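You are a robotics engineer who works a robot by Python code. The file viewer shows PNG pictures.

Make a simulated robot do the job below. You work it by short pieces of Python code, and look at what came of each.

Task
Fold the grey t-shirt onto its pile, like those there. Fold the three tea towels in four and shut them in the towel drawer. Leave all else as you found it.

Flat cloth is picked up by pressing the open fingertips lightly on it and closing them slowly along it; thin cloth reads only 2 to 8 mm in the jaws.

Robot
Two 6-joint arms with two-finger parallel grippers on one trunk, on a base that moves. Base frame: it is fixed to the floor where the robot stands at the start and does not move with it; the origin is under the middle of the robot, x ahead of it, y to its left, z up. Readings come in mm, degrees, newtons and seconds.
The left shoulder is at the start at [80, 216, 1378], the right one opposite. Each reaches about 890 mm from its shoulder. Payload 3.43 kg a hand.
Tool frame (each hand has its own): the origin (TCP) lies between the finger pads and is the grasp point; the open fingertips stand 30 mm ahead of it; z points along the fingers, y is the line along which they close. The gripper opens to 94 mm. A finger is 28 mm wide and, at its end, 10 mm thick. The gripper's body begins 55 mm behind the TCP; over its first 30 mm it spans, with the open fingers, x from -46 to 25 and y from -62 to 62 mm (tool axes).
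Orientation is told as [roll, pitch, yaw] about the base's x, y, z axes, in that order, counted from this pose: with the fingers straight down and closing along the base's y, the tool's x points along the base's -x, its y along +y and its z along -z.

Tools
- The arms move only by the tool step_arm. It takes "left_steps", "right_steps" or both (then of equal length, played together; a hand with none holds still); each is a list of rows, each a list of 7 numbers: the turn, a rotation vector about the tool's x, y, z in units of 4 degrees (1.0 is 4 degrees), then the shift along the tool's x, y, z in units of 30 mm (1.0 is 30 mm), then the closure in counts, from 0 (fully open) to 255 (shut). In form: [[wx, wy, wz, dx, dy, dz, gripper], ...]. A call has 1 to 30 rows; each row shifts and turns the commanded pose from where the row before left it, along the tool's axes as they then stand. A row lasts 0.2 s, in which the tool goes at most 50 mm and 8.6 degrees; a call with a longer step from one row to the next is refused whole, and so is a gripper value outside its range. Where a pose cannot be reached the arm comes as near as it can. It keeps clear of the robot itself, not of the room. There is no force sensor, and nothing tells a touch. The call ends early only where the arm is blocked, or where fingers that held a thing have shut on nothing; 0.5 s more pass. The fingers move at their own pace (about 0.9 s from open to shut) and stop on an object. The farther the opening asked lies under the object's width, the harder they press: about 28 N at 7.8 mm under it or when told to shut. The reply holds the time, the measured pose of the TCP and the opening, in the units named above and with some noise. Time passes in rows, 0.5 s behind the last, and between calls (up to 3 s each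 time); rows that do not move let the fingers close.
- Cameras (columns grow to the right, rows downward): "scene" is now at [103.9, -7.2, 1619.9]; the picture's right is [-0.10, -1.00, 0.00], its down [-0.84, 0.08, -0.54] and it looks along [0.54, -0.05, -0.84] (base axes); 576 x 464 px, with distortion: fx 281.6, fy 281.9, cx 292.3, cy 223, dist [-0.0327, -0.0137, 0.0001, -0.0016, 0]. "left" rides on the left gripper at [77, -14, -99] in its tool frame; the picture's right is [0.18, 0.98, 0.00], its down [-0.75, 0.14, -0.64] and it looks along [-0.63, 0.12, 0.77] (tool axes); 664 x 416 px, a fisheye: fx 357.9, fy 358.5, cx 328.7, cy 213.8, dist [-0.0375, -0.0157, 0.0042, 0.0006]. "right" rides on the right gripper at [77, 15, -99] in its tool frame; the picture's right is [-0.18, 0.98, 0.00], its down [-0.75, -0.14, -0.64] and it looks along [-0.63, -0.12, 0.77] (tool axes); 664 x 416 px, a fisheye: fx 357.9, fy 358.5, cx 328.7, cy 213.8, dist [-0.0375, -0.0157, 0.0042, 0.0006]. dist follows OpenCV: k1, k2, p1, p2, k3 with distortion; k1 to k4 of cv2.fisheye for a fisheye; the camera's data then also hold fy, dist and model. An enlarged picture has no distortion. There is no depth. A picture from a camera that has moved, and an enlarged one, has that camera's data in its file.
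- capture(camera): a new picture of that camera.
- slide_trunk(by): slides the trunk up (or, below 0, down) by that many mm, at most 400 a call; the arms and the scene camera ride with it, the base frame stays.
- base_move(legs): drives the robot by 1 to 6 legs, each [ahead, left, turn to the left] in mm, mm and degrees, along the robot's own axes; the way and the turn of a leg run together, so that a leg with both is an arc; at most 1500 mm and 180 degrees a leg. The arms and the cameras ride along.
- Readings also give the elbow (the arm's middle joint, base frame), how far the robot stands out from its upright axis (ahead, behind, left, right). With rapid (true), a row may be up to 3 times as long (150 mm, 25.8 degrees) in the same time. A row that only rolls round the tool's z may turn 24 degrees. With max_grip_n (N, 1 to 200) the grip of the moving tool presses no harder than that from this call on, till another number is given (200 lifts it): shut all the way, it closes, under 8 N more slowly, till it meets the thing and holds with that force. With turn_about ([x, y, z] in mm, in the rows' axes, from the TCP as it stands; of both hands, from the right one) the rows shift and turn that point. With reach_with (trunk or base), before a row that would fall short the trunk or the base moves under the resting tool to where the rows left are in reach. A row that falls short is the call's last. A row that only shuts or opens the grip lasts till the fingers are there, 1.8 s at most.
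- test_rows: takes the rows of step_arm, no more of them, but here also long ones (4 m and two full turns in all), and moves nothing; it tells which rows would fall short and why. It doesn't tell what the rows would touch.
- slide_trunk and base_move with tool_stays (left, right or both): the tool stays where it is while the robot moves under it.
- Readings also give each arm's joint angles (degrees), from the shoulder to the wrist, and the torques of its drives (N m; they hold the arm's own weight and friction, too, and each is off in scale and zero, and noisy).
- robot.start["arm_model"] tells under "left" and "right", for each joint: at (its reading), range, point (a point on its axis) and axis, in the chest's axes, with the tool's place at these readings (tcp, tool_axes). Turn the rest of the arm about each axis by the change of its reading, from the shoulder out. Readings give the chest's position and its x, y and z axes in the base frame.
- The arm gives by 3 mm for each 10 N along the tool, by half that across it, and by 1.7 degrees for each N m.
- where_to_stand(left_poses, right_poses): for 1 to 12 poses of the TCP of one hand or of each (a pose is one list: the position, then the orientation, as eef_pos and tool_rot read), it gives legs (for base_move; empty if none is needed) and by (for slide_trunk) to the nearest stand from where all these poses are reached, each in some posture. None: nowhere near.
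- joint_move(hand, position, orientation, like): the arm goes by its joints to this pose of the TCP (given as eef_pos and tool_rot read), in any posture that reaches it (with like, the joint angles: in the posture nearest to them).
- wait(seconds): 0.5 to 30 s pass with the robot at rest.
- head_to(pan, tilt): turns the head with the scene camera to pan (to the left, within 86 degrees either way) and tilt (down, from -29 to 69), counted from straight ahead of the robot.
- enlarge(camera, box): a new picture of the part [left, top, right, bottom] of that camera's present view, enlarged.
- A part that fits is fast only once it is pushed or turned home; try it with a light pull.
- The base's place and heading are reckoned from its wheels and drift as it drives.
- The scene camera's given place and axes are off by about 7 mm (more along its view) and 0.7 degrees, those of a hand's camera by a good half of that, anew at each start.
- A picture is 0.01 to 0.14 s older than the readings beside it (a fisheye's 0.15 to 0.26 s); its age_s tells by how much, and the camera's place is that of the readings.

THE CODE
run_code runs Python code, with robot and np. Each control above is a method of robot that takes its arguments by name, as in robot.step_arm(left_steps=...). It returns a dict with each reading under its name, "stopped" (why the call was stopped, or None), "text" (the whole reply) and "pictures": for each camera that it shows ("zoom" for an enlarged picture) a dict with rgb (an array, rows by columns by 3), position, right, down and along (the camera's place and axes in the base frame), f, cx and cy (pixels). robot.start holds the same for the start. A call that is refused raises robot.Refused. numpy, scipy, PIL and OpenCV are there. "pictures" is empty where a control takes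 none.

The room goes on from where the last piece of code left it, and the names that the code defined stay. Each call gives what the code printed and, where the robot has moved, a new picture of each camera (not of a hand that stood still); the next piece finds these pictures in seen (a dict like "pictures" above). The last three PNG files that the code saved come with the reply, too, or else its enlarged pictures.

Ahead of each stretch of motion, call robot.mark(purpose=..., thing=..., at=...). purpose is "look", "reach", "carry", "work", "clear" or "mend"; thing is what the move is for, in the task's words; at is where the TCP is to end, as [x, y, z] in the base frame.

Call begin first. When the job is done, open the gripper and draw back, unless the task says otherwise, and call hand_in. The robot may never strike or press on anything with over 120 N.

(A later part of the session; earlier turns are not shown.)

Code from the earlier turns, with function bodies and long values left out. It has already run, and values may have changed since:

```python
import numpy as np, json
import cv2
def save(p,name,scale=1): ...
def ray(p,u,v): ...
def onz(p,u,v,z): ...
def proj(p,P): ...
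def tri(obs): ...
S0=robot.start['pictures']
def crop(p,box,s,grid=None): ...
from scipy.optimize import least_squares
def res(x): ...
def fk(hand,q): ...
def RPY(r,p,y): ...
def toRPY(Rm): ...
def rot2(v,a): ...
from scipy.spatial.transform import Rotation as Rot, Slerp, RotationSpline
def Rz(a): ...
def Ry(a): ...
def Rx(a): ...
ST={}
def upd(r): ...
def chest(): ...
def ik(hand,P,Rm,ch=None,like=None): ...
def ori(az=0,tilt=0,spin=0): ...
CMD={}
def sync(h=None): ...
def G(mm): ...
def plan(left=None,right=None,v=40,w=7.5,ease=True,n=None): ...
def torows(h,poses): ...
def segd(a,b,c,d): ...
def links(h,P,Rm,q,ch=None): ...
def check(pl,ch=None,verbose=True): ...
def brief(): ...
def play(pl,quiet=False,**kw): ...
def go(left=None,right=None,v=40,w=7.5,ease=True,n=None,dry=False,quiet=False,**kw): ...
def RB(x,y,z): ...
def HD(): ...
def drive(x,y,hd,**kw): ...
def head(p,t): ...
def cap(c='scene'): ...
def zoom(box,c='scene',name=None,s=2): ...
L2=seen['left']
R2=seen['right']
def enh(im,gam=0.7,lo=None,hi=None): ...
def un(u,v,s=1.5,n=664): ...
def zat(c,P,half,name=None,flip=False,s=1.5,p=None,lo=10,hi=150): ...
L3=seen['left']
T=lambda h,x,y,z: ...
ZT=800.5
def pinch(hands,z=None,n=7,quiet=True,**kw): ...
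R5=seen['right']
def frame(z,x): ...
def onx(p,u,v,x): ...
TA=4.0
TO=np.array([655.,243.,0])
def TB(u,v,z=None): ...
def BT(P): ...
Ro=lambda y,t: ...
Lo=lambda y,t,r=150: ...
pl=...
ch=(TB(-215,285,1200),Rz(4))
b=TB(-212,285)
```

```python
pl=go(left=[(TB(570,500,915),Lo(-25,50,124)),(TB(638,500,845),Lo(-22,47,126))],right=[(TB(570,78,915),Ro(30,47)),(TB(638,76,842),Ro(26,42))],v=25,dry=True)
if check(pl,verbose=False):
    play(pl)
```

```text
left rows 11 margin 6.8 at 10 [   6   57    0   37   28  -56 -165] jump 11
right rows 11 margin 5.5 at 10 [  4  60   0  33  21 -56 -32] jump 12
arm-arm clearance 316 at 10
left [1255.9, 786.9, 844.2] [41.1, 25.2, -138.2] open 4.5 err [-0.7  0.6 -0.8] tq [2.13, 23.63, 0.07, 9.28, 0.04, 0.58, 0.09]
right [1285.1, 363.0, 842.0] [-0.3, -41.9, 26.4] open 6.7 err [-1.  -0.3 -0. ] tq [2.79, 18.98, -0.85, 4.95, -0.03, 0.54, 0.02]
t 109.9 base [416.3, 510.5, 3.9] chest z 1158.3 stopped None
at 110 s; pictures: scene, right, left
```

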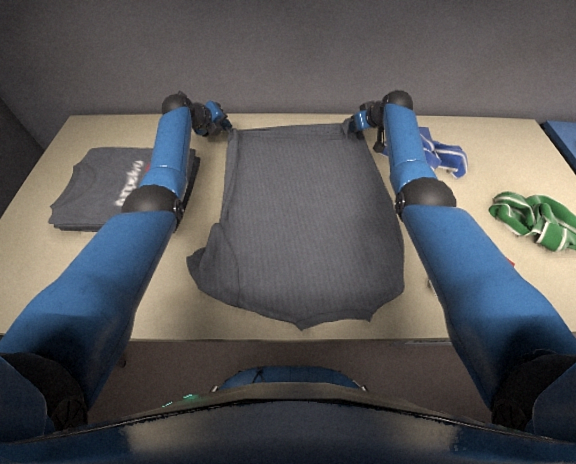

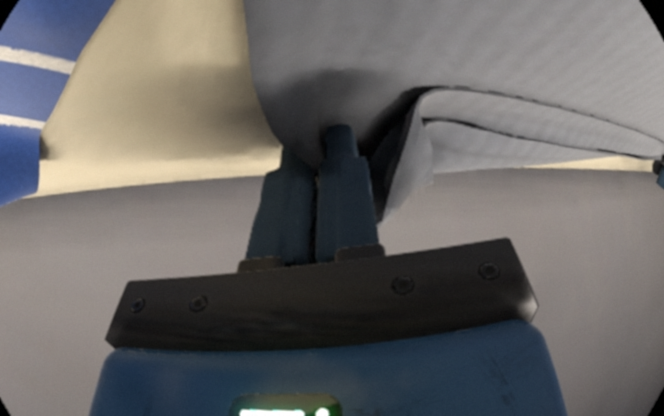

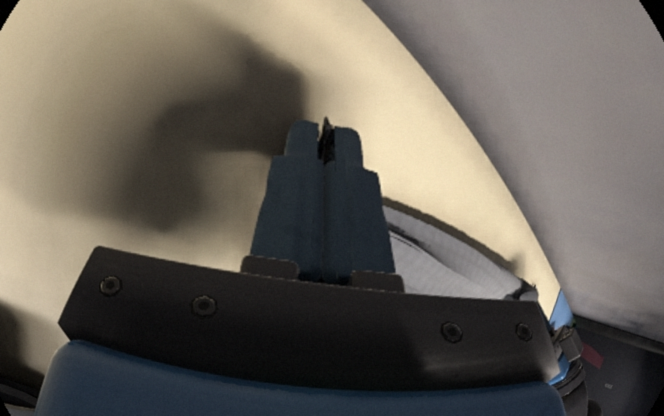

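```python
SOFF=np.array([0.,0.,0.])
def topdown(u0,u1,v0,v1,sc=1.3,z=None,name='a.png',gam=0.75,hi=None,tiles=(2,2),cam='scene',grid=50):
    z=ZT+4 if z is None else z
    H=int((u1-u0)*sc); W=int((v1-v0)*sc)
    U,V=np.meshgrid(u1-np.arange(H)/sc,v1-np.arange(W)/sc,indexing='ij')
    P=TO+np.stack([U,V,0*U],-1)@Rz(TA).T; P[...,2]=z
    p=cap(cam); out=np.zeros((H,W,3),np.float32)
    uv=proj(p,P.reshape(-1,3)).reshape(H,W,2).astype(np.float32)
    base=cv2.remap(p['rgb'],uv[...,0],uv[...,1],cv2.INTER_CUBIC).astype(np.float32); out[:]=base
    hh,ww=p['rgb'].shape[:2]
    for i in range(tiles[0]):
        for j in range(tiles[1]):
            sl=(slice(i*H//tiles[0],(i+1)*H//tiles[0]),slice(j*W//tiles[1],(j+1)*W//tiles[1]))
            q=uv[sl].reshape(-1,2); box=[max(0,q[:,0].min()-2),max(0,q[:,1].min()-2),min(ww,q[:,0].max()+3),min(hh,q[:,1].max()+3)]
            if box[2]-box[0]<10 or box[3]-box[1]<10: continue
            zz=zoom(box,cam); m=proj(zz,P[sl].reshape(-1,3)).reshape(*P[sl].shape[:2],2).astype(np.float32)
            t=cv2.remap(cv2.GaussianBlur(zz['rgb'],(0,0),0.6),m[...,0],m[...,1],cv2.INTER_LINEAR).astype(np.float32)
            ok=(m[...,0]>0)&(m[...,1]>0)&(m[...,0]<zz['rgb'].shape[1]-1)&(m[...,1]<zz['rgb'].shape[0]-1)
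            if ok.sum()<50: continue
            g=base[sl][ok].mean(0)/t[ok].mean(0); out[sl][ok]=(t*g)[ok]
    raw=out.copy()
    im=enh(out,gam,5,hi or np.percentile(out,90)).copy()
    for u in range(int(np.ceil(u0/grid)*grid),int(u1)+1,grid):
        y=int((u1-u)*sc); cv2.putText(im,str(u),(1,y-2),0,0.42,(200,0,0),1,cv2.LINE_AA)
        for v in range(int(np.ceil(v0/grid)*grid),int(v1)+1,grid):
            x=int((v1-v)*sc); cv2.drawMarker(im,(x,y),(255,0,0) if (u%100==0 and v%100==0) else (0,160,255),cv2.MARKER_CROSS,6,1)
    for v in range(int(np.ceil(v0/grid)*grid),int(v1)+1,grid):
        cv2.putText(im,str(v),(int((v1-v)*sc)-12,12),0,0.42,(200,0,0),1,cv2.LINE_AA)
    save(im,name); 
    global TD; TD=dict(u1=u1,v1=v1,sc=sc,z=z,p=p,raw=raw)
def px(x,y,z=None,td=None):
    td=td or TD; u=td['u1']-y/td['sc']; v=td['v1']-x/td['sc']
    if z is None: return np.array([u,v])
    P=TB(u,v,td['z']); o=np.array(td['p']['position']); return BT(o+(P-o)*(z-o[2])/(P[2]-o[2]))[:2]
topdown(-30,780,-40,640,1.3)
```

```text
at 110 s; pictures: a.png
```

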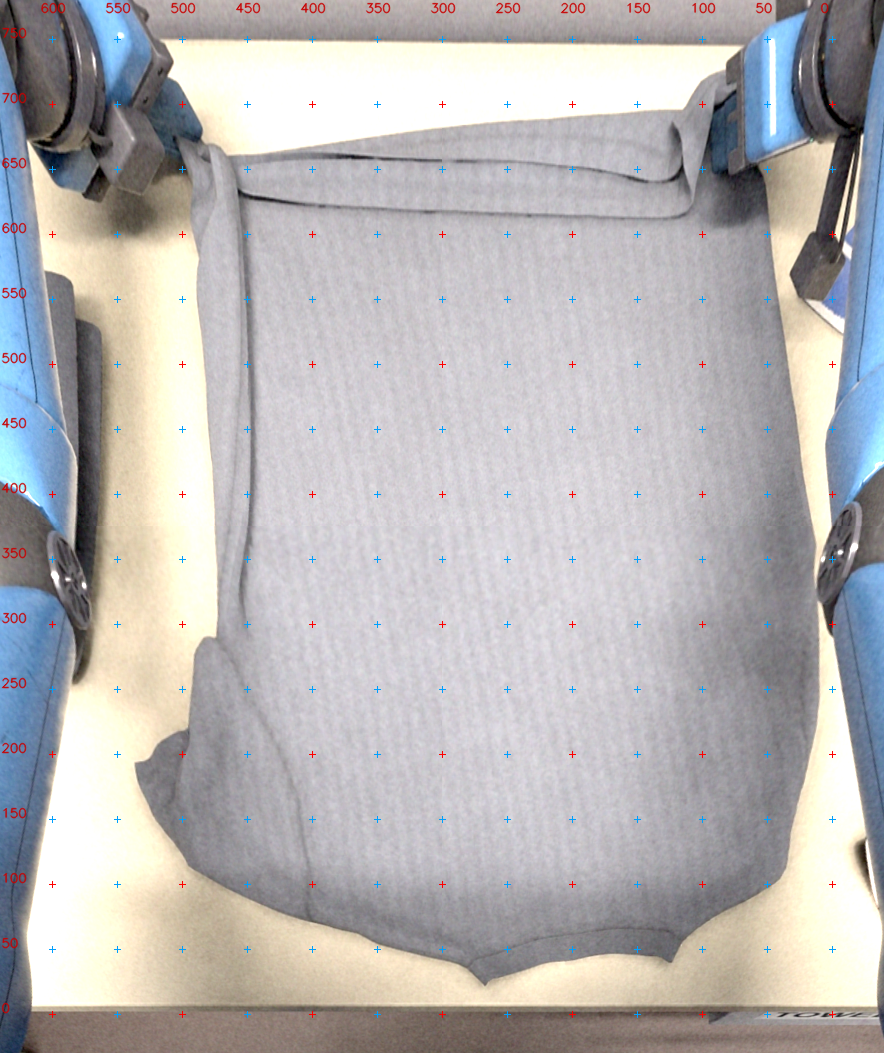

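```python
def zs(u,v,half,z=None,hi=130,c='scene'):
    p=cap(c); x,y=proj(p,TB(u,v,z))[0]; H,W=p['rgb'].shape[:2]
    zz=zoom([max(0,x-half),max(0,y-half*.8),min(W,x+half),min(H,y+half*.8)],c); return zz,enh(zz['rgb'],0.8,10,hi)
(z1,i1),(z2_,i2),(z3,i3),(z4,i4)=zs(650,460,36),zs(660,110,36),zs(190,480,55),zs(190,50,55)
save(np.vstack([np.hstack([i1,i2]),np.hstack([i3,i4])]),'a.png')
```

```text
at 110 s; pictures: a.png
```

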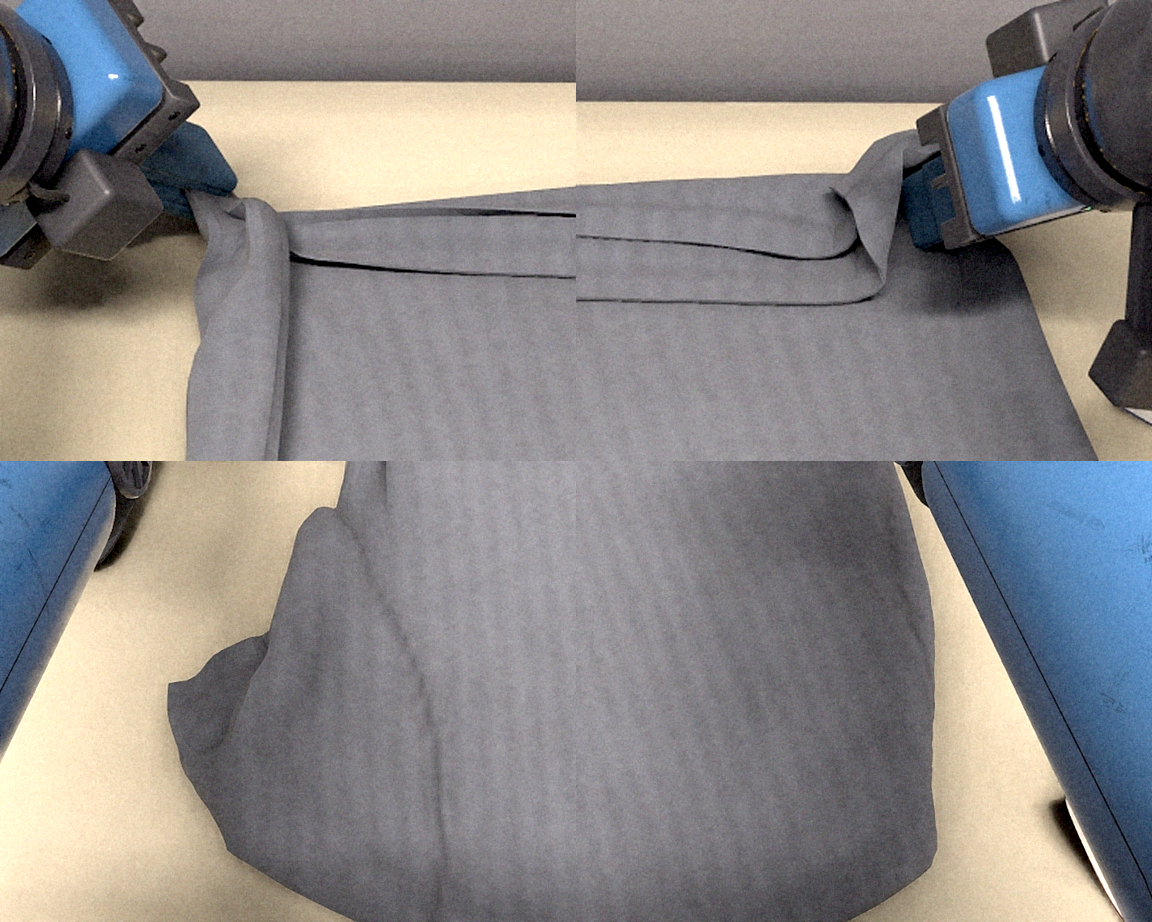

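```python
lib2=r'''
_check0=check
def check(pl,ch=None,verbose=True):
    ok=_check0(pl,ch,verbose); c,A=ch if ch is not None else chest()
    for h,poses in pl.items():
        like=np.array(ST[h+'_joint angles'],float); w=(999,None); wc=(999,None)
        for i,(P,Rm,g) in enumerate(poses):
            q,_=ik(h,P,Rm,ch,like); like=q; pts=[A@x+c for x in fk(h,q)[2]]
            for a,b in((pts[1],pts[3]),(pts[3],pts[5])):
                for s in np.linspace(0,1,8):
                    X=a+(b-a)*s; u=BT(X)[0]; d=np.hypot(max(0,-u),max(0,X[2]-ZT))-55
                    if d<w[0]: w=(d,i)
            sy=-14 if h=='left' else 15
            for X,r in [((77,sy,-99),24)]+[((x,y,-55),0) for x in(-46,25) for y in(-62,62)]:
                X=P+Rm@np.array(X,float); d=X[2]-r-ZT
                if BT(X)[0]>-r and d<wc[0]: wc=(d,i)
        if verbose: print(h,'arm-table %.0f at %s'%w,'hand body-table %.0f at %s'%wc)
        if w[0]<10 or wc[0]<5: ok=False
    return ok
def hold(h): return (CMD[h][0],CMD[h][1],CMD[h][2])
def openg(hands,mm,n=3,**kw):
    return play({h:[(CMD[h][0],CMD[h][1],G(mm))]*n for h in hands},quiet=True,**kw)
'''
open('/workdir/lib.py','a').write(lib2); exec(lib2)
robot.mark(purpose='clear',thing='grey t-shirt hem: take the true corner',at=TB(575,45,915).round().tolist())
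openg(['right'],40)
go(right=[(TB(612,55,875),None,G(45)),(TB(575,45,915),Ro(22,38),G(50))],v=25)
z2_,i2=zs(660,110,36); save(i2,'a.png',1.7)
```

```text
right rows 6 margin 8.5 at 0 [  4  59   0  38  20 -59 -31] jump 9
arm-arm clearance 321 at 0
right arm-table 100 at 5 hand body-table 46 at 0
left [1256.0, 787.2, 843.9] [41.0, 25.2, -138.2] open 4.5 err [-0.6  0.9 -1.1] tq [1.27, 23.85, -0.03, 9.16, 0.4, 0.54, 0.08]
right [1225.0, 326.6, 914.8] [-0.4, -38.1, 22.4] open 50.7 err [-0.5 -1.4 -0.2] tq [0.8, 17.64, -0.51, 4.47, 0.2, 0.51, -0.03]
t 113.0 base [416.3, 510.5, 3.9] chest z 1158.4 stopped None
at 113 s; pictures: scene, right, a.png
```

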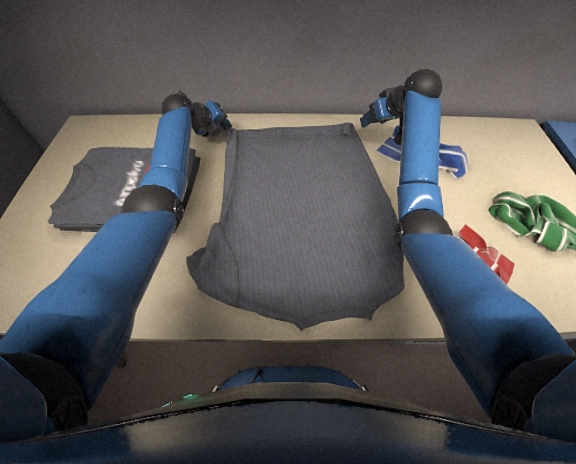

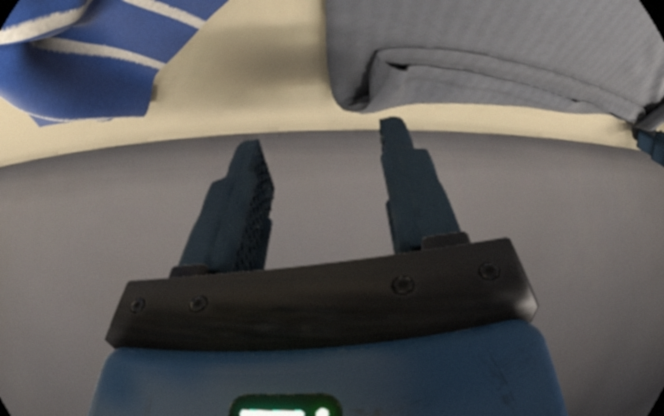

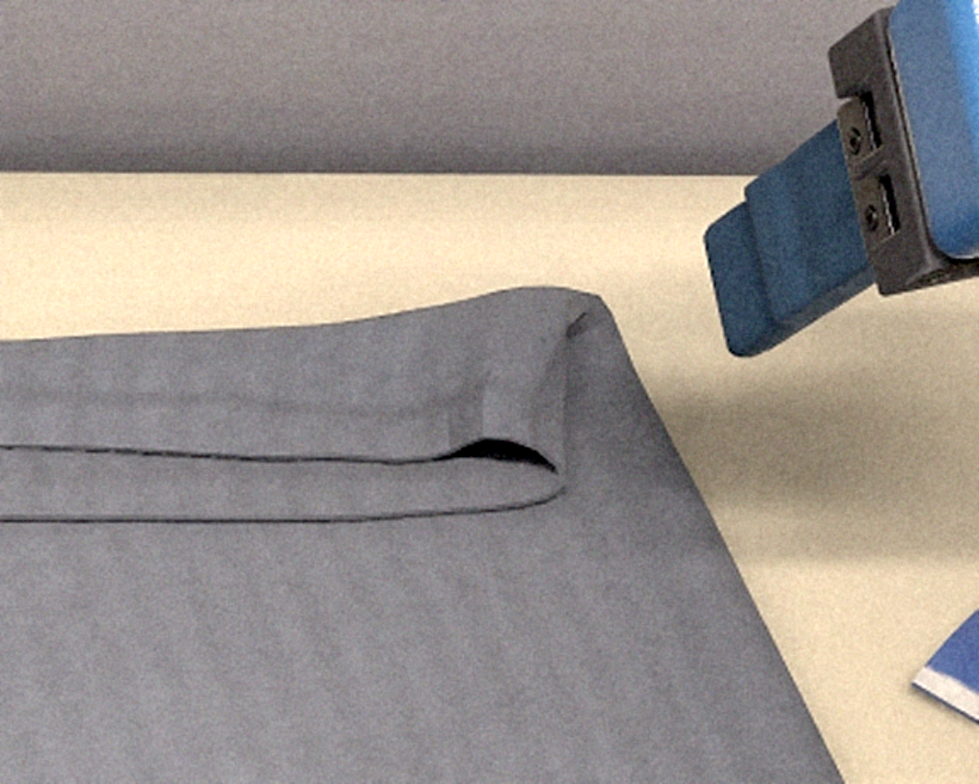

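```python
zh=zoom([320,20,440,140],'right'); save(enh(zh['rgb'],0.8,10,150)[::-1,::-1],'b.png',1.5)
for n,(u,v) in dict(arch=(495,440),corner=(557,470),c2=(565,488),foldR=(600,298),archL=(440,458)).items():
    print(n,[BT(onz(z2_,u/1.7,v/1.7,zz)).round() for zz in(806,816)])
```

```text
arch [array([638., 113., 806.]), array([625., 116., 816.])]
corner [array([627., 100., 806.]), array([614., 103., 816.])]
c2 [array([620.,  98., 806.]), array([608., 102., 816.])]
foldR [array([692.,  81., 806.]), array([679.,  85., 816.])]
archL [array([631., 127., 806.]), array([619., 130., 816.])]
at 113 s; pictures: b.png
```

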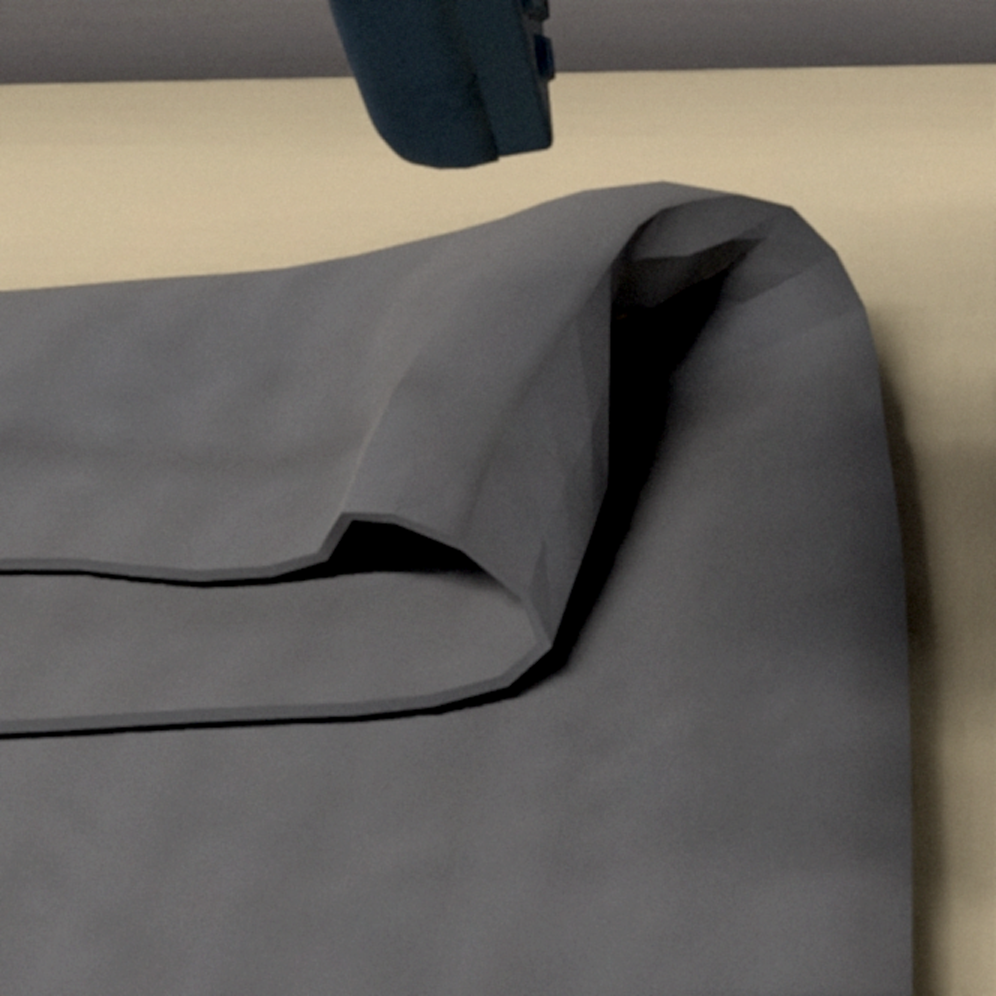

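```python
for n,a,b in(('arch',(484,438),(345,515)),('c2',(565,490),(552,648)),('foldR',(600,297),(792,207))):
    X,e_=tri([(z2_,a[0]/1.7,a[1]/1.7),(zh,*un(*b))]); print(n,BT(X).round(1),np.round(e_,1))
for n,b in dict(arch=(345,515),c2=(552,648),archL=(320,562),edge=(910,650)).items():
    print(n,[BT(onz(zh,*un(*b),zz)).round() for zz in(803,809,816)])
print(BT(zh['position']))
```

```text
arch [631.6 117.5 812.4] [0.7 0.7]
c2 [626.3  96.9 802.1] [1.4 1.4]
foldR [679.4  84.4 816.7] [0.7 0.7]
arch [array([646., 125., 803.]), array([638., 120., 809.]), array([628., 115., 816.])]
c2 [array([627.,  97., 803.]), array([620.,  94., 809.]), array([612.,  90., 816.])]
archL [array([638., 124., 803.]), array([631., 120., 809.]), array([622., 115., 816.])]
edge [array([628.,  64., 803.]), array([621.,  62., 809.]), array([612.,  60., 816.])]
[453.98565144  19.77974429 945.1       ]
at 113 s; pictures: none, as the robot has not moved
```

```python
Rn=cap('right')
def cr(p,x,y,h=22,s=8): return enh(crop(p,[x-h,y-h,x+h,y+h],s),0.6,0,200)
rows=[np.hstack([cr(R2,208,158),cr(R2,437,122),cr(Rn,250,148)]),np.hstack([cr(Rn,388,126),cr(L2,198,114),cr(L2,445,157)]),np.hstack([cr(L3,232,118),cr(L3,413,147),cr(R5,222,156)])]
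im=np.vstack(rows).copy()
def tcam(p,h,P,Rm): return p
for (p,h,op,sg,cx,cy,i,j) in [(R2,'right',94.1,-1,208,158,0,0),(R2,'right',94.1,1,437,122,0,1),(Rn,'right',50.7,-1,250,148,0,2),(Rn,'right',50.7,1,388,126,1,0),(L2,'left',94.1,-1,198,114,1,1),(L2,'left',94.1,1,445,157,1,2),(L3,'left',65,-1,232,118,2,0),(L3,'left',65,1,413,147,2,1),(R5,'right',82,-1,222,156,2,2)]:
    q=dict(S0[h]); Pt=np.array(robot.start[h+'_eef_pos']); Rt=RPY(*robot.start[h+'_tool_rot'])
    for x in(14,-14):
        u,v=proj(q,Pt+Rt@np.array([x,sg*op/2,30]))[0]
        cv2.circle(im,(int(j*352+(u-cx+22+.5)*8),int(i*352+(v-cy+22+.5)*8)),4,(255,0,0),-1)
save(im,'a.png')
```

```text
at 113 s; pictures: a.png
```

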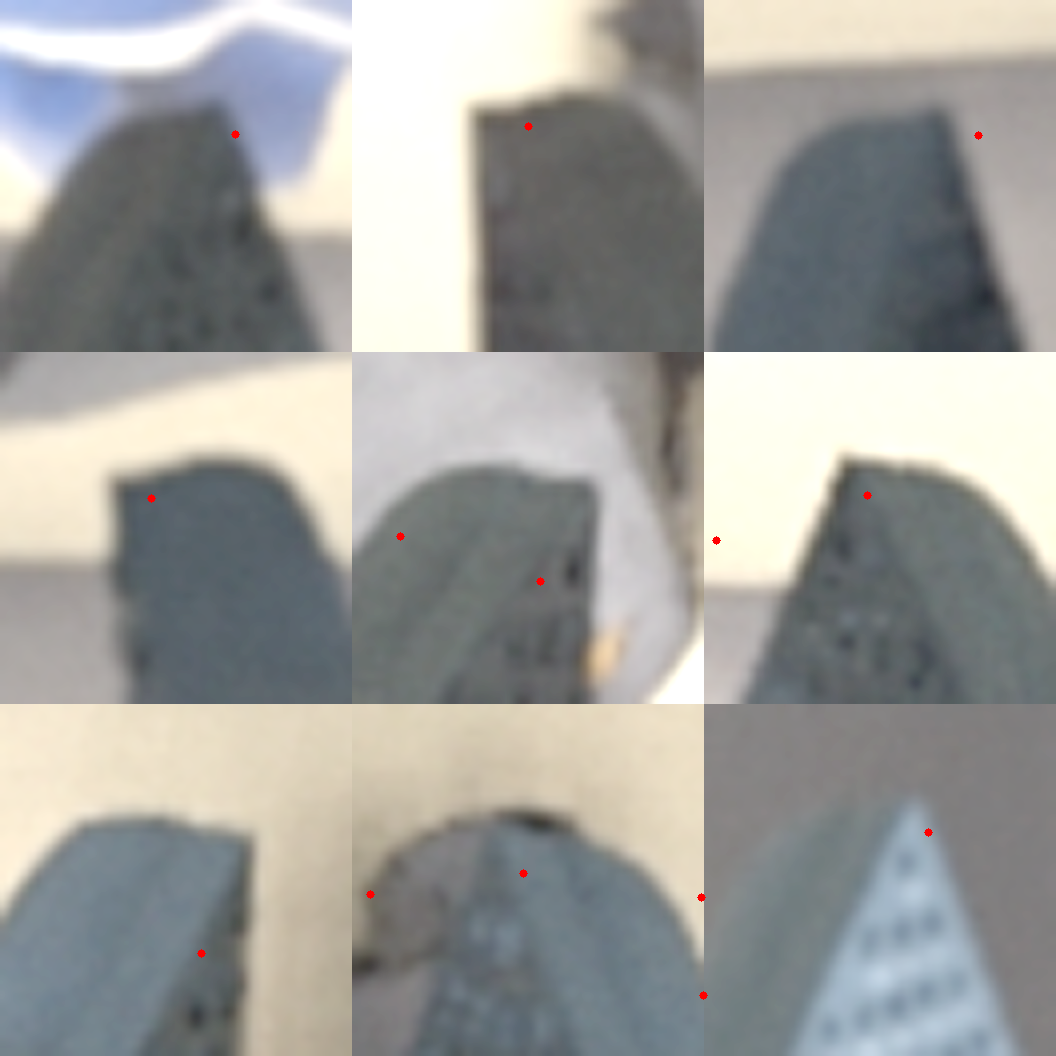

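```python
FT={'right':[(94.1,-1,-1.9,-3.9),(94.1,1,-7,-2.8),(50.7,-1,-4.5,-3.6),(50.7,1,-4.9,-2.5),(82,-1,-1.4,-4.4)],'left':[(94.1,-1,7.1,-12.2),(94.1,1,-2.8,-5),(65,-1,6.2,-14.7),(65,1,-4.5,-7.3)]}
def corr(p,x,parent=None):
    par=parent or p; A=np.stack([par['right'],par['down'],par['along']],1)
    Rw=Rot.from_rotvec(A@np.radians(x[3:6])).as_matrix(); q=dict(p)
    q['position']=np.array(p['position'])+A@x[:3]
    for k in('right','down','along'): q[k]=Rw@np.array(p[k])
    return q
def ftres(h,x,tipx=14):
    q=S0[h]; Pt=np.array(robot.start[h+'_eef_pos']); Rt=RPY(*robot.start[h+'_tool_rot']); out=[]
    for op,sg,du,dv in FT[h]:
        P=Pt+Rt@np.array([14,sg*op/2,30]); P2=Pt+Rt@np.array([tipx,sg*op/2,30])
        out+=list((proj(corr(q,x),P2)[0]-proj(q,P)[0]-[du,dv])/1.0)
    return out
CAL={'scene':np.zeros(6)}
for h in('left','right'):
    s=least_squares(lambda x:ftres(h,x)+list(x[:3]/2.5)+list(x[3:]/0.25),np.zeros(6)); CAL[h]=s.x; print(h,s.x.round(2),s.fun.round(1))
zhc=corr(zh,CAL['right'],Rn)
for n,a,b in(('arch',(484,438),(345,515)),('c2',(565,490),(552,648)),('foldR',(600,297),(792,207))):
    X,e_=tri([(z2_,a[0]/1.7,a[1]/1.7),(zhc,*un(*b))]); print(n,BT(X).round(1),np.round(e_,1))
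for n,b in dict(arch=(345,515),c2=(552,648),archL=(320,562),edge=(910,650)).items():
    print(n,[BT(onz(zhc,*un(*b),zz)).round() for zz in(803,809,816)])
```

```text
left [-0.7   5.55 -5.41 -0.03  0.25 -0.97] [-0.7  1.  -0.3 -3.4 -1.2  3.9  2.6 -1.5 -0.3  2.2 -2.2 -0.1  1.  -3.9]
right [ 1.79  1.91 -2.62 -0.05  0.07 -0.15] [-0.2  0.2  0.7 -0.2  1.4  0.1 -0.7 -0.6 -1.   0.7  0.7  0.8 -1.  -0.2
  0.3 -0.6]
arch [628.4 118.3 815.4] [1. 1.]
c2 [623.2  97.8 805.1] [1.7 1.7]
foldR [675.5  85.3 820. ] [1.1 1.1]
arch [array([647., 128., 803.]), array([639., 124., 809.]), array([629., 118., 816.])]
c2 [array([628., 100., 803.]), array([621.,  96., 809.]), array([613.,  93., 816.])]
archL [array([640., 128., 803.]), array([632., 123., 809.]), array([623., 118., 816.])]
edge [array([629.,  66., 803.]), array([622.,  64., 809.]), array([614.,  62., 816.])]
at 113 s; pictures: none, as the robot has not moved
```

```python
def fix(p,c,parent=None): return corr(p,CAL[c],parent)
def tipP(u,v,z,Rm):
    """TCP that puts the lowest pad corner at table point (u,v,z)"""
    c=[Rm@np.array([x,0,30.]) for x in(14,-14)]
    off=c[0] if c[0][2]<c[1][2]-3 else (c[1] if c[1][2]<c[0][2]-3 else (c[0]+c[1])/2)
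    return TB(u,v,z)-off
def To(az=0,tilt=0,spin=None): return ori(az+TA,tilt,(az if spin is None else spin)+TA)
Rg=To(0,35); Pg=tipP(634,109,808.5,Rg)
robot.mark(purpose='reach',thing='grey t-shirt hem corner',at=Pg.round().tolist())
go(right=[(Pg+[-12,-5,35],Rg,G(42)),(Pg,Rg,G(42))],v=25)
zh=zoom([230,60,430,260],'right'); save(enh(zh['rgb'],0.8,5,150)[::-1,::-1],'b.png',1.2)
```

```text
right rows 7 margin 7.6 at 6 [ -4  60   0  37  -2 -62   4] jump 8
arm-arm clearance 265 at 5
right arm-table 103 at 0 hand body-table 54 at 6
left [1256.0, 787.3, 843.9] [41.0, 25.2, -138.2] open 4.5 err [-0.6  1.  -1.1] tq [1.01, 23.88, 0.04, 9.13, 0.42, 0.52, 0.04]
right [1273.7, 394.6, 840.4] [0.1, -35.0, 4.1] open 40.6 err [-0.4 -1.  -0.7] tq [1.15, 19.26, -0.38, 4.99, -0.09, 0.48, -0.02]
t 115.3 base [416.3, 510.5, 3.9] chest z 1158.4 stopped None
at 115 s; pictures: scene, right, b.png
```

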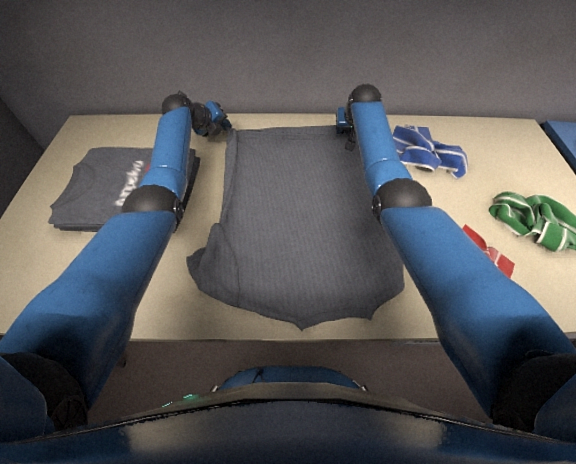

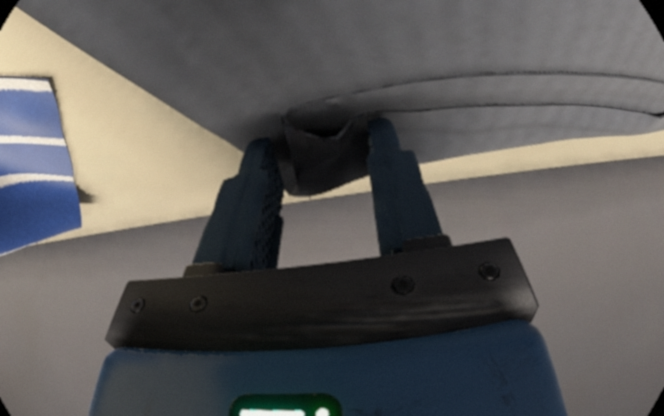

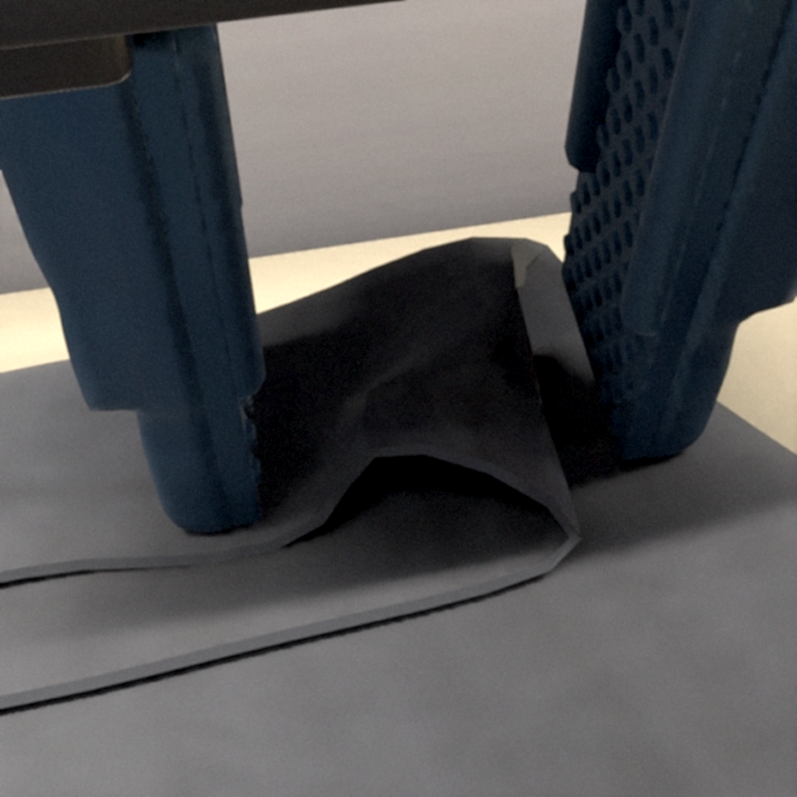

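```python
pinch(['right'],n=5)
robot.mark(purpose='work',thing='grey t-shirt: straighten the hem',at=TB(690,65,895).round().tolist())
pl=go(right=[(TB(632,100,880),To(0,42)@Rz(10)),(TB(665,80,905),To(0,52)@Rz(45)),(TB(688,62,895),To(0,60)@Rz(80))],
      left=[(TB(640,500,860),Lo(-20,48,126)),(TB(650,498,885),Lo(-18,53,128)),(TB(668,492,890),Lo(-14,58,130))],v=20,dry=True)
if ST['right_opening']>1.5 and check(pl,verbose=False):
    play(pl); z2_,i2=zs(660,280,95); save(i2,'a.png',2)
```

```text
pinch [('right', 3.1, [1273.7, 394.7, 841.2])]
left rows 13 margin 7.5 at 0 [   6   57    0   38   27  -56 -164] jump 2
right rows 13 margin 6.9 at 12 [  1  60   0  36   1 -35  79] jump 7
arm-arm clearance 267 at 0
left arm-table 129 at 8 hand body-table 28 at 0
right arm-table 127 at 2 hand body-table 60 at 0
left [1286.7, 781.0, 888.3] [50.7, 32.7, -128.0] open 4.5 err [-0.4  0.6 -1.7] tq [2.09, 24.0, 0.1, 9.83, 0.02, 0.91, 0.05]
right [1337.0, 352.6, 894.9] [59.7, -8.7, -80.8] open 3.1 err [ 0.  -0.2 -0.1] tq [2.3, 19.56, -0.48, 5.55, -0.24, 0.81, 0.07]
t 121.1 base [416.3, 510.5, 3.9] chest z 1158.4 stopped None
at 122 s; pictures: scene, right, left, a.png
```

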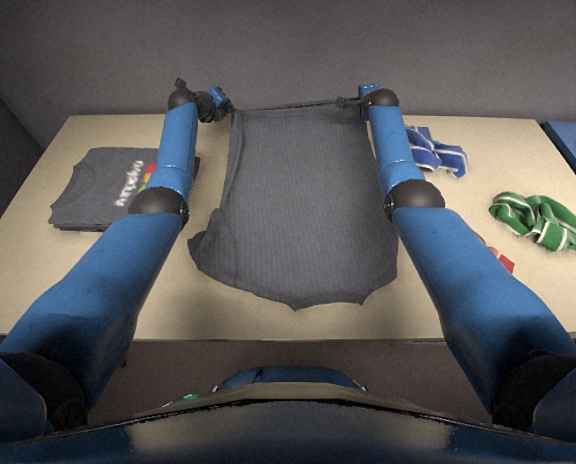

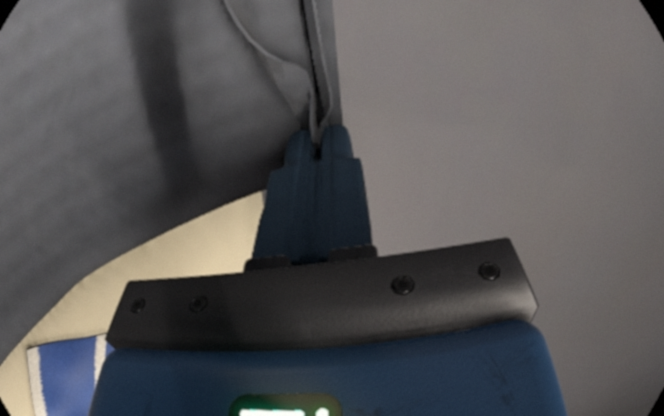

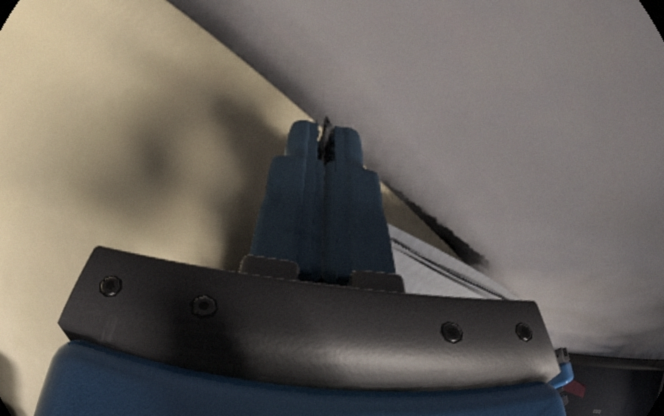

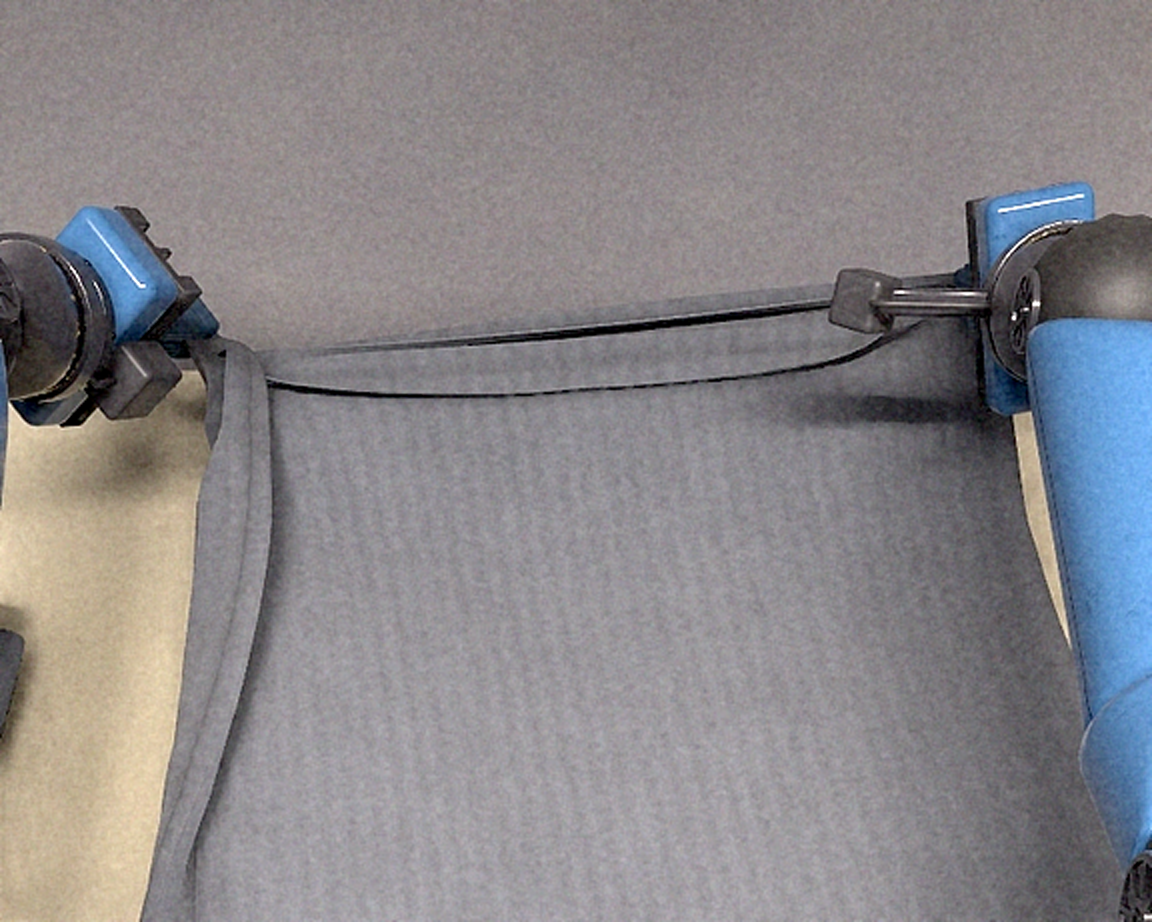

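```python
topdown(-30,780,-40,640,1.1)
```

```text
at 122 s; pictures: a.png
```

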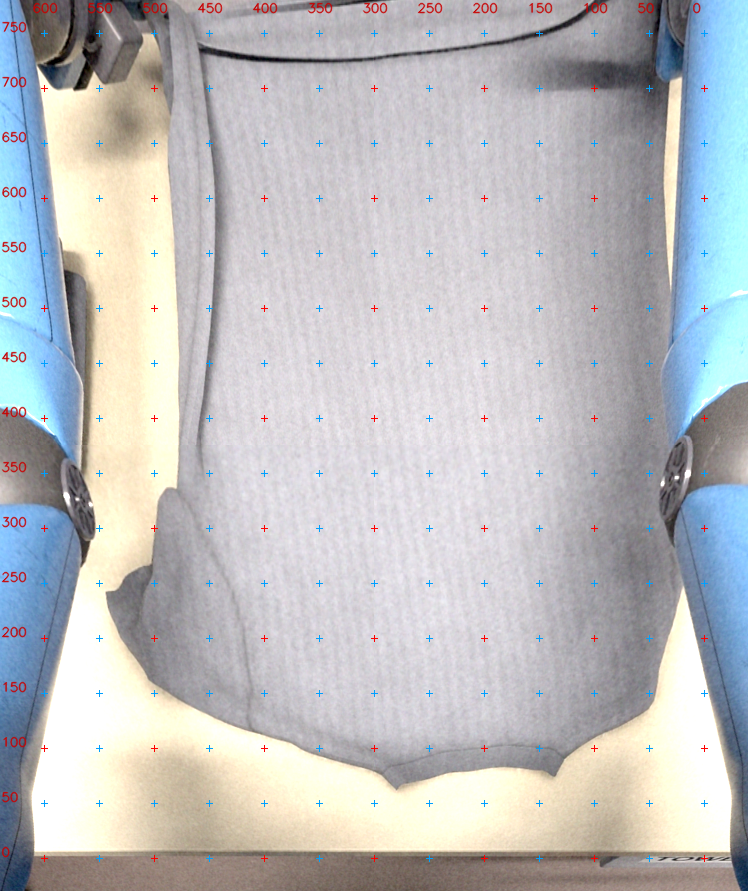

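```python
robot.mark(purpose='work',thing='grey t-shirt: fold the sides in',at=TB(678,222,850).round().tolist())
pl=go(right=[(TB(685,140,905),To(8,60)@Rz(115)),(TB(680,195,880),To(14,58)@Rz(140)),(TB(676,222,848),To(17,55)@Rz(155))],
      left=[(TB(670,425,905),To(-18,58)@Rz(130)),(TB(670,372,880),To(-18,57)@Rz(140)),(TB(668,346,848),To(-17,55)@Rz(148))],v=20,dry=True)
if check(pl,verbose=False):
    play(pl); z2_,i2=zs(600,280,95); save(i2,'a.png',2)
```

```text
left rows 11 margin 0.8 at 10 [  -9   64    0   20   12  -30 -163] jump 7
right rows 11 margin -3.4 at 10 [ -9  68   0  12  15 -26 137] jump 9
arm-arm clearance 26 at 10
left arm-table 110 at 10 hand body-table 20 at 10
right arm-table 112 at 10 hand body-table 23 at 10
at 122 s; pictures: none, as the robot has not moved
```

```python
pl=go(right=[(TB(682,140,905),To(8,60)@Rz(115)),(TB(674,195,880),To(13,59)@Rz(140)),(TB(664,222,850),To(15,57)@Rz(155))],
      left=[(TB(668,425,905),To(-18,58)@Rz(130)),(TB(664,372,880),To(-17,58)@Rz(140)),(TB(660,346,850),To(-16,57)@Rz(148))],v=20,dry=True)
if check(pl,verbose=False):
    play(pl); z2_,i2=zs(600,280,95); save(i2,'a.png',2)
```

```text
left rows 11 margin 6.1 at 10 [ -10   57    0   34    9  -35 -159] jump 3
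right rows 11 margin 4.0 at 10 [-10  59   0  30   9 -32 145] jump 7
arm-arm clearance 23 at 10
left arm-table 106 at 10 hand body-table 19 at 10
right arm-table 106 at 10 hand body-table 23 at 10
left [1288.8, 634.6, 849.5] [39.2, 44.9, -142.9] open 4.5 err [-0.5  0.4 -0.5] tq [0.89, 23.76, 0.12, 9.33, 0.22, 0.72, 0.03]
right [1300.9, 510.1, 849.0] [33.3, 49.3, -120.2] open 3.1 err [-1.  -0.7 -1. ] tq [1.36, 19.66, -0.41, 5.23, 0.08, 0.72, 0.02]
t 124.3 base [416.3, 510.5, 3.9] chest z 1158.3 stopped None
at 124 s; pictures: scene, right, left, a.png
```

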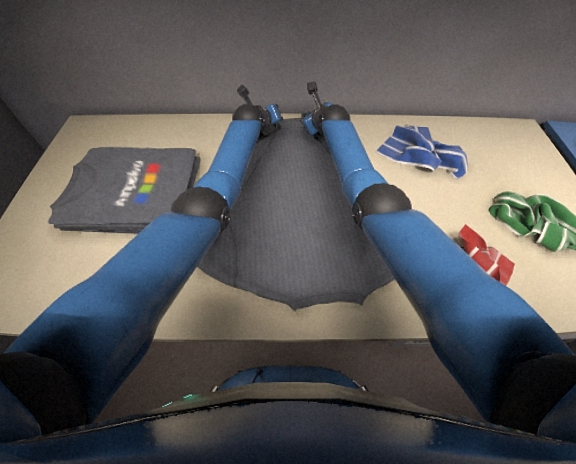

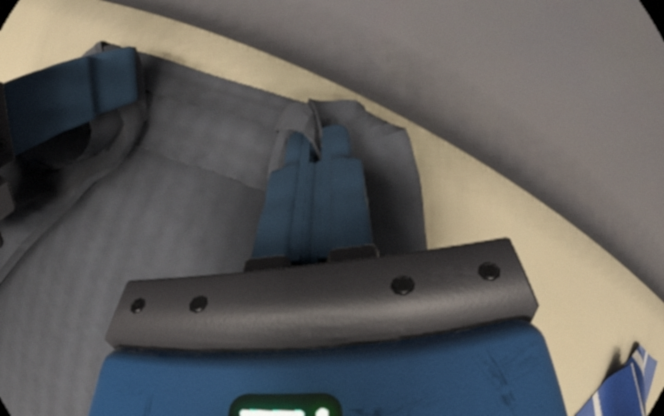

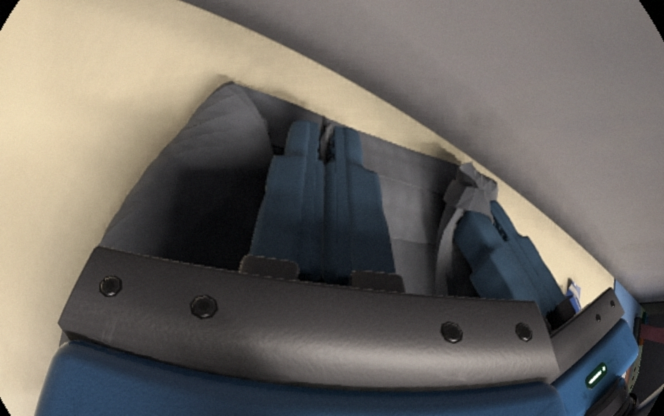

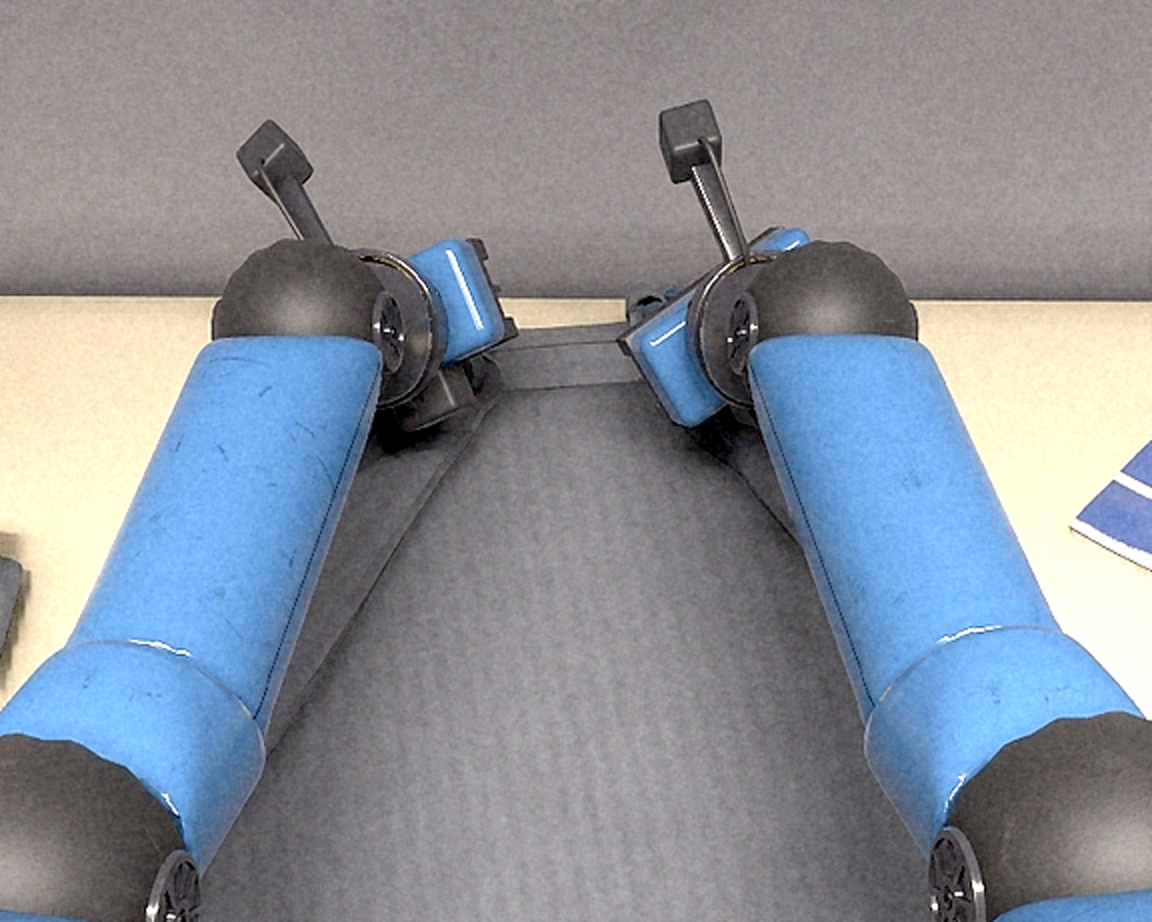

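```python
Lc=fix(seen['left'],'left'); Rc=fix(seen['right'],'right')
for uv in[(232,82),(150,165),(100,245),(400,140)]: print('L',BT(onz(Lc,*uv,808)).round())
for uv in[(405,128),(420,180),(426,245),(200,70)]: print('R',BT(onz(Rc,*uv,808)).round())
```

```text
L [709. 385. 808.]
L [657. 408. 808.]
L [620. 420. 808.]
L [725. 275. 808.]
R [740. 194. 808.]
R [713. 176. 808.]
R [681. 161. 808.]
R [717. 313. 808.]
at 124 s; pictures: none, as the robot has not moved
```

```python
go(right=[(TB(664,205,846),)],left=[(TB(662,364,846),)],v=20,quiet=True)
robot.mark(purpose='clear',thing='grey t-shirt hem',at=TB(470,-20,1020).round().tolist())
openg(['left','right'],40)
pl=go(right=[(TB(640,195,895),None,G(45)),(TB(560,100,990),To(10,52)@Rz(100),G(55)),(TB(450,-10,1040),To(15,55)@Rz(0),G(60))],
      left=[(TB(638,374,895),None,G(45)),(TB(560,470,990),To(-10,52)@Rz(95),G(55)),(TB(450,580,1040),To(-15,55)@Rz(0),G(60))],v=35,w=8.4,dry=True)
if check(pl,verbose=False):
    play(pl)
    upd(robot.slide_trunk(by=170)); sync(); brief()
```

```text
left rows 22 margin 10.9 at 0 [  -8   54    0   42   11  -39 -161] jump 13
right rows 22 margin 9.6 at 0 [ -8  55   0  40  10 -38 144] jump 13
arm-arm clearance 61 at 0
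left arm-table 44 at 21 hand body-table 29 at 0
right arm-table 44 at 21 hand body-table 33 at 0
left [1063.3, 853.2, 1039.2] [-0.2, -54.7, -10.7] open 59.4 err [-0.1  0.2 -0.8] tq [0.88, 18.32, 0.01, 6.25, 0.35, 0.69, 0.07]
right [1104.3, 264.1, 1040.0] [-0.2, -54.8, 19.1] open 61.0 err [-0.3 -0.3  0. ] tq [0.58, 14.31, -0.54, 3.23, 0.12, 0.69, 0.06]
t 131.6 base [416.4, 510.5, 3.9] chest z 1158.4 stopped None
left [1063.7, 853.5, 1208.7] [-0.1, -54.6, -10.8] open 59.4 err [0. 0. 0.] tq [0.26, 18.04, 0.38, 6.08, 0.26, 0.74, 0.13]
right [1104.6, 264.2, 1209.7] [-0.1, -54.8, 19.0] open 61.0 err [0. 0. 0.] tq [1.2, 14.51, -0.41, 3.08, 0.16, 0.59, 0.1]
t 134.2 base [416.3, 510.5, 3.9] chest z 1327.7 stopped None
at 134 s; pictures: scene, right, left
```

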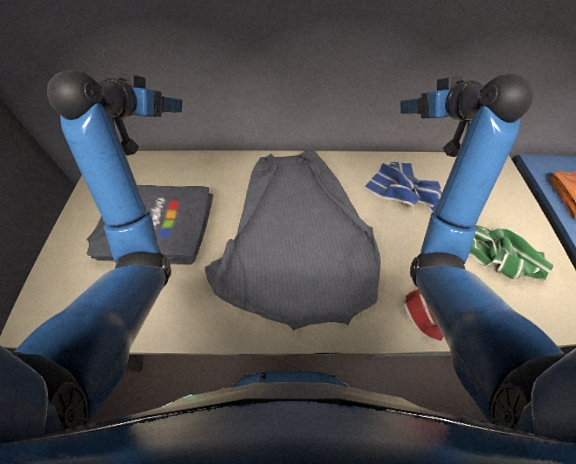

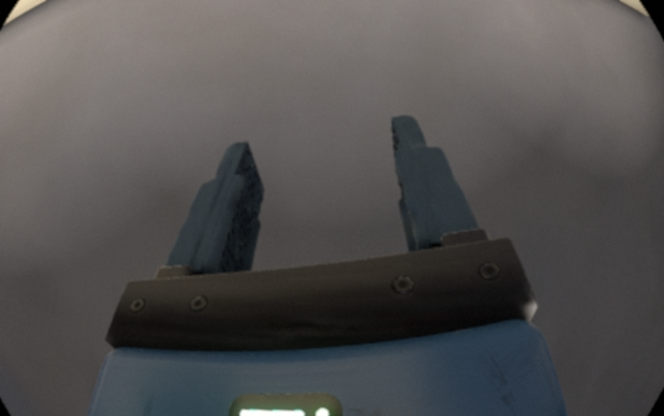

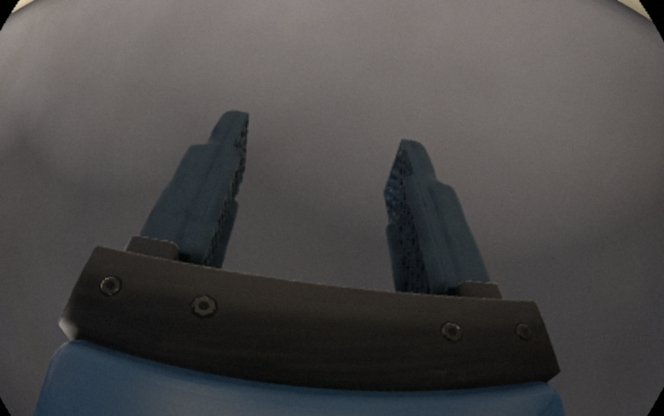

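```python
topdown(-30,780,-60,620,1.3)
# fingertip pictures for the cameras' calibration
Lf=zoom([200,80,460,220],'left'); Rf=zoom([200,80,460,220],'right'); Lfp=cap('left'); Rfp=cap('right'); STf=dict(ST)
def ovl(z,h,op):
    im=enh(z['rgb'],0.6,0,150).copy()
    for sg in(1,-1):
        for x in(14,-14):
            u,v=proj(z,T(h,x,sg*op/2,30))[0]; cv2.circle(im,(int(u),int(v)),2,(255,0,0),-1)
    return im
save(np.hstack([ovl(fix(Lf,'left',Lfp),'left',59.4),ovl(fix(Rf,'right',Rfp),'right',61)])[100:500],'b.png')
Sf=cap(); Sl=zoom([140,80,200,128]); Sr=zoom([385,80,445,128])
save(np.hstack([ovl(Sl,'left',59.4),ovl(Sr,'right',61)]),'c.png')
```

```text
at 134 s; pictures: a.png, b.png, c.png
```

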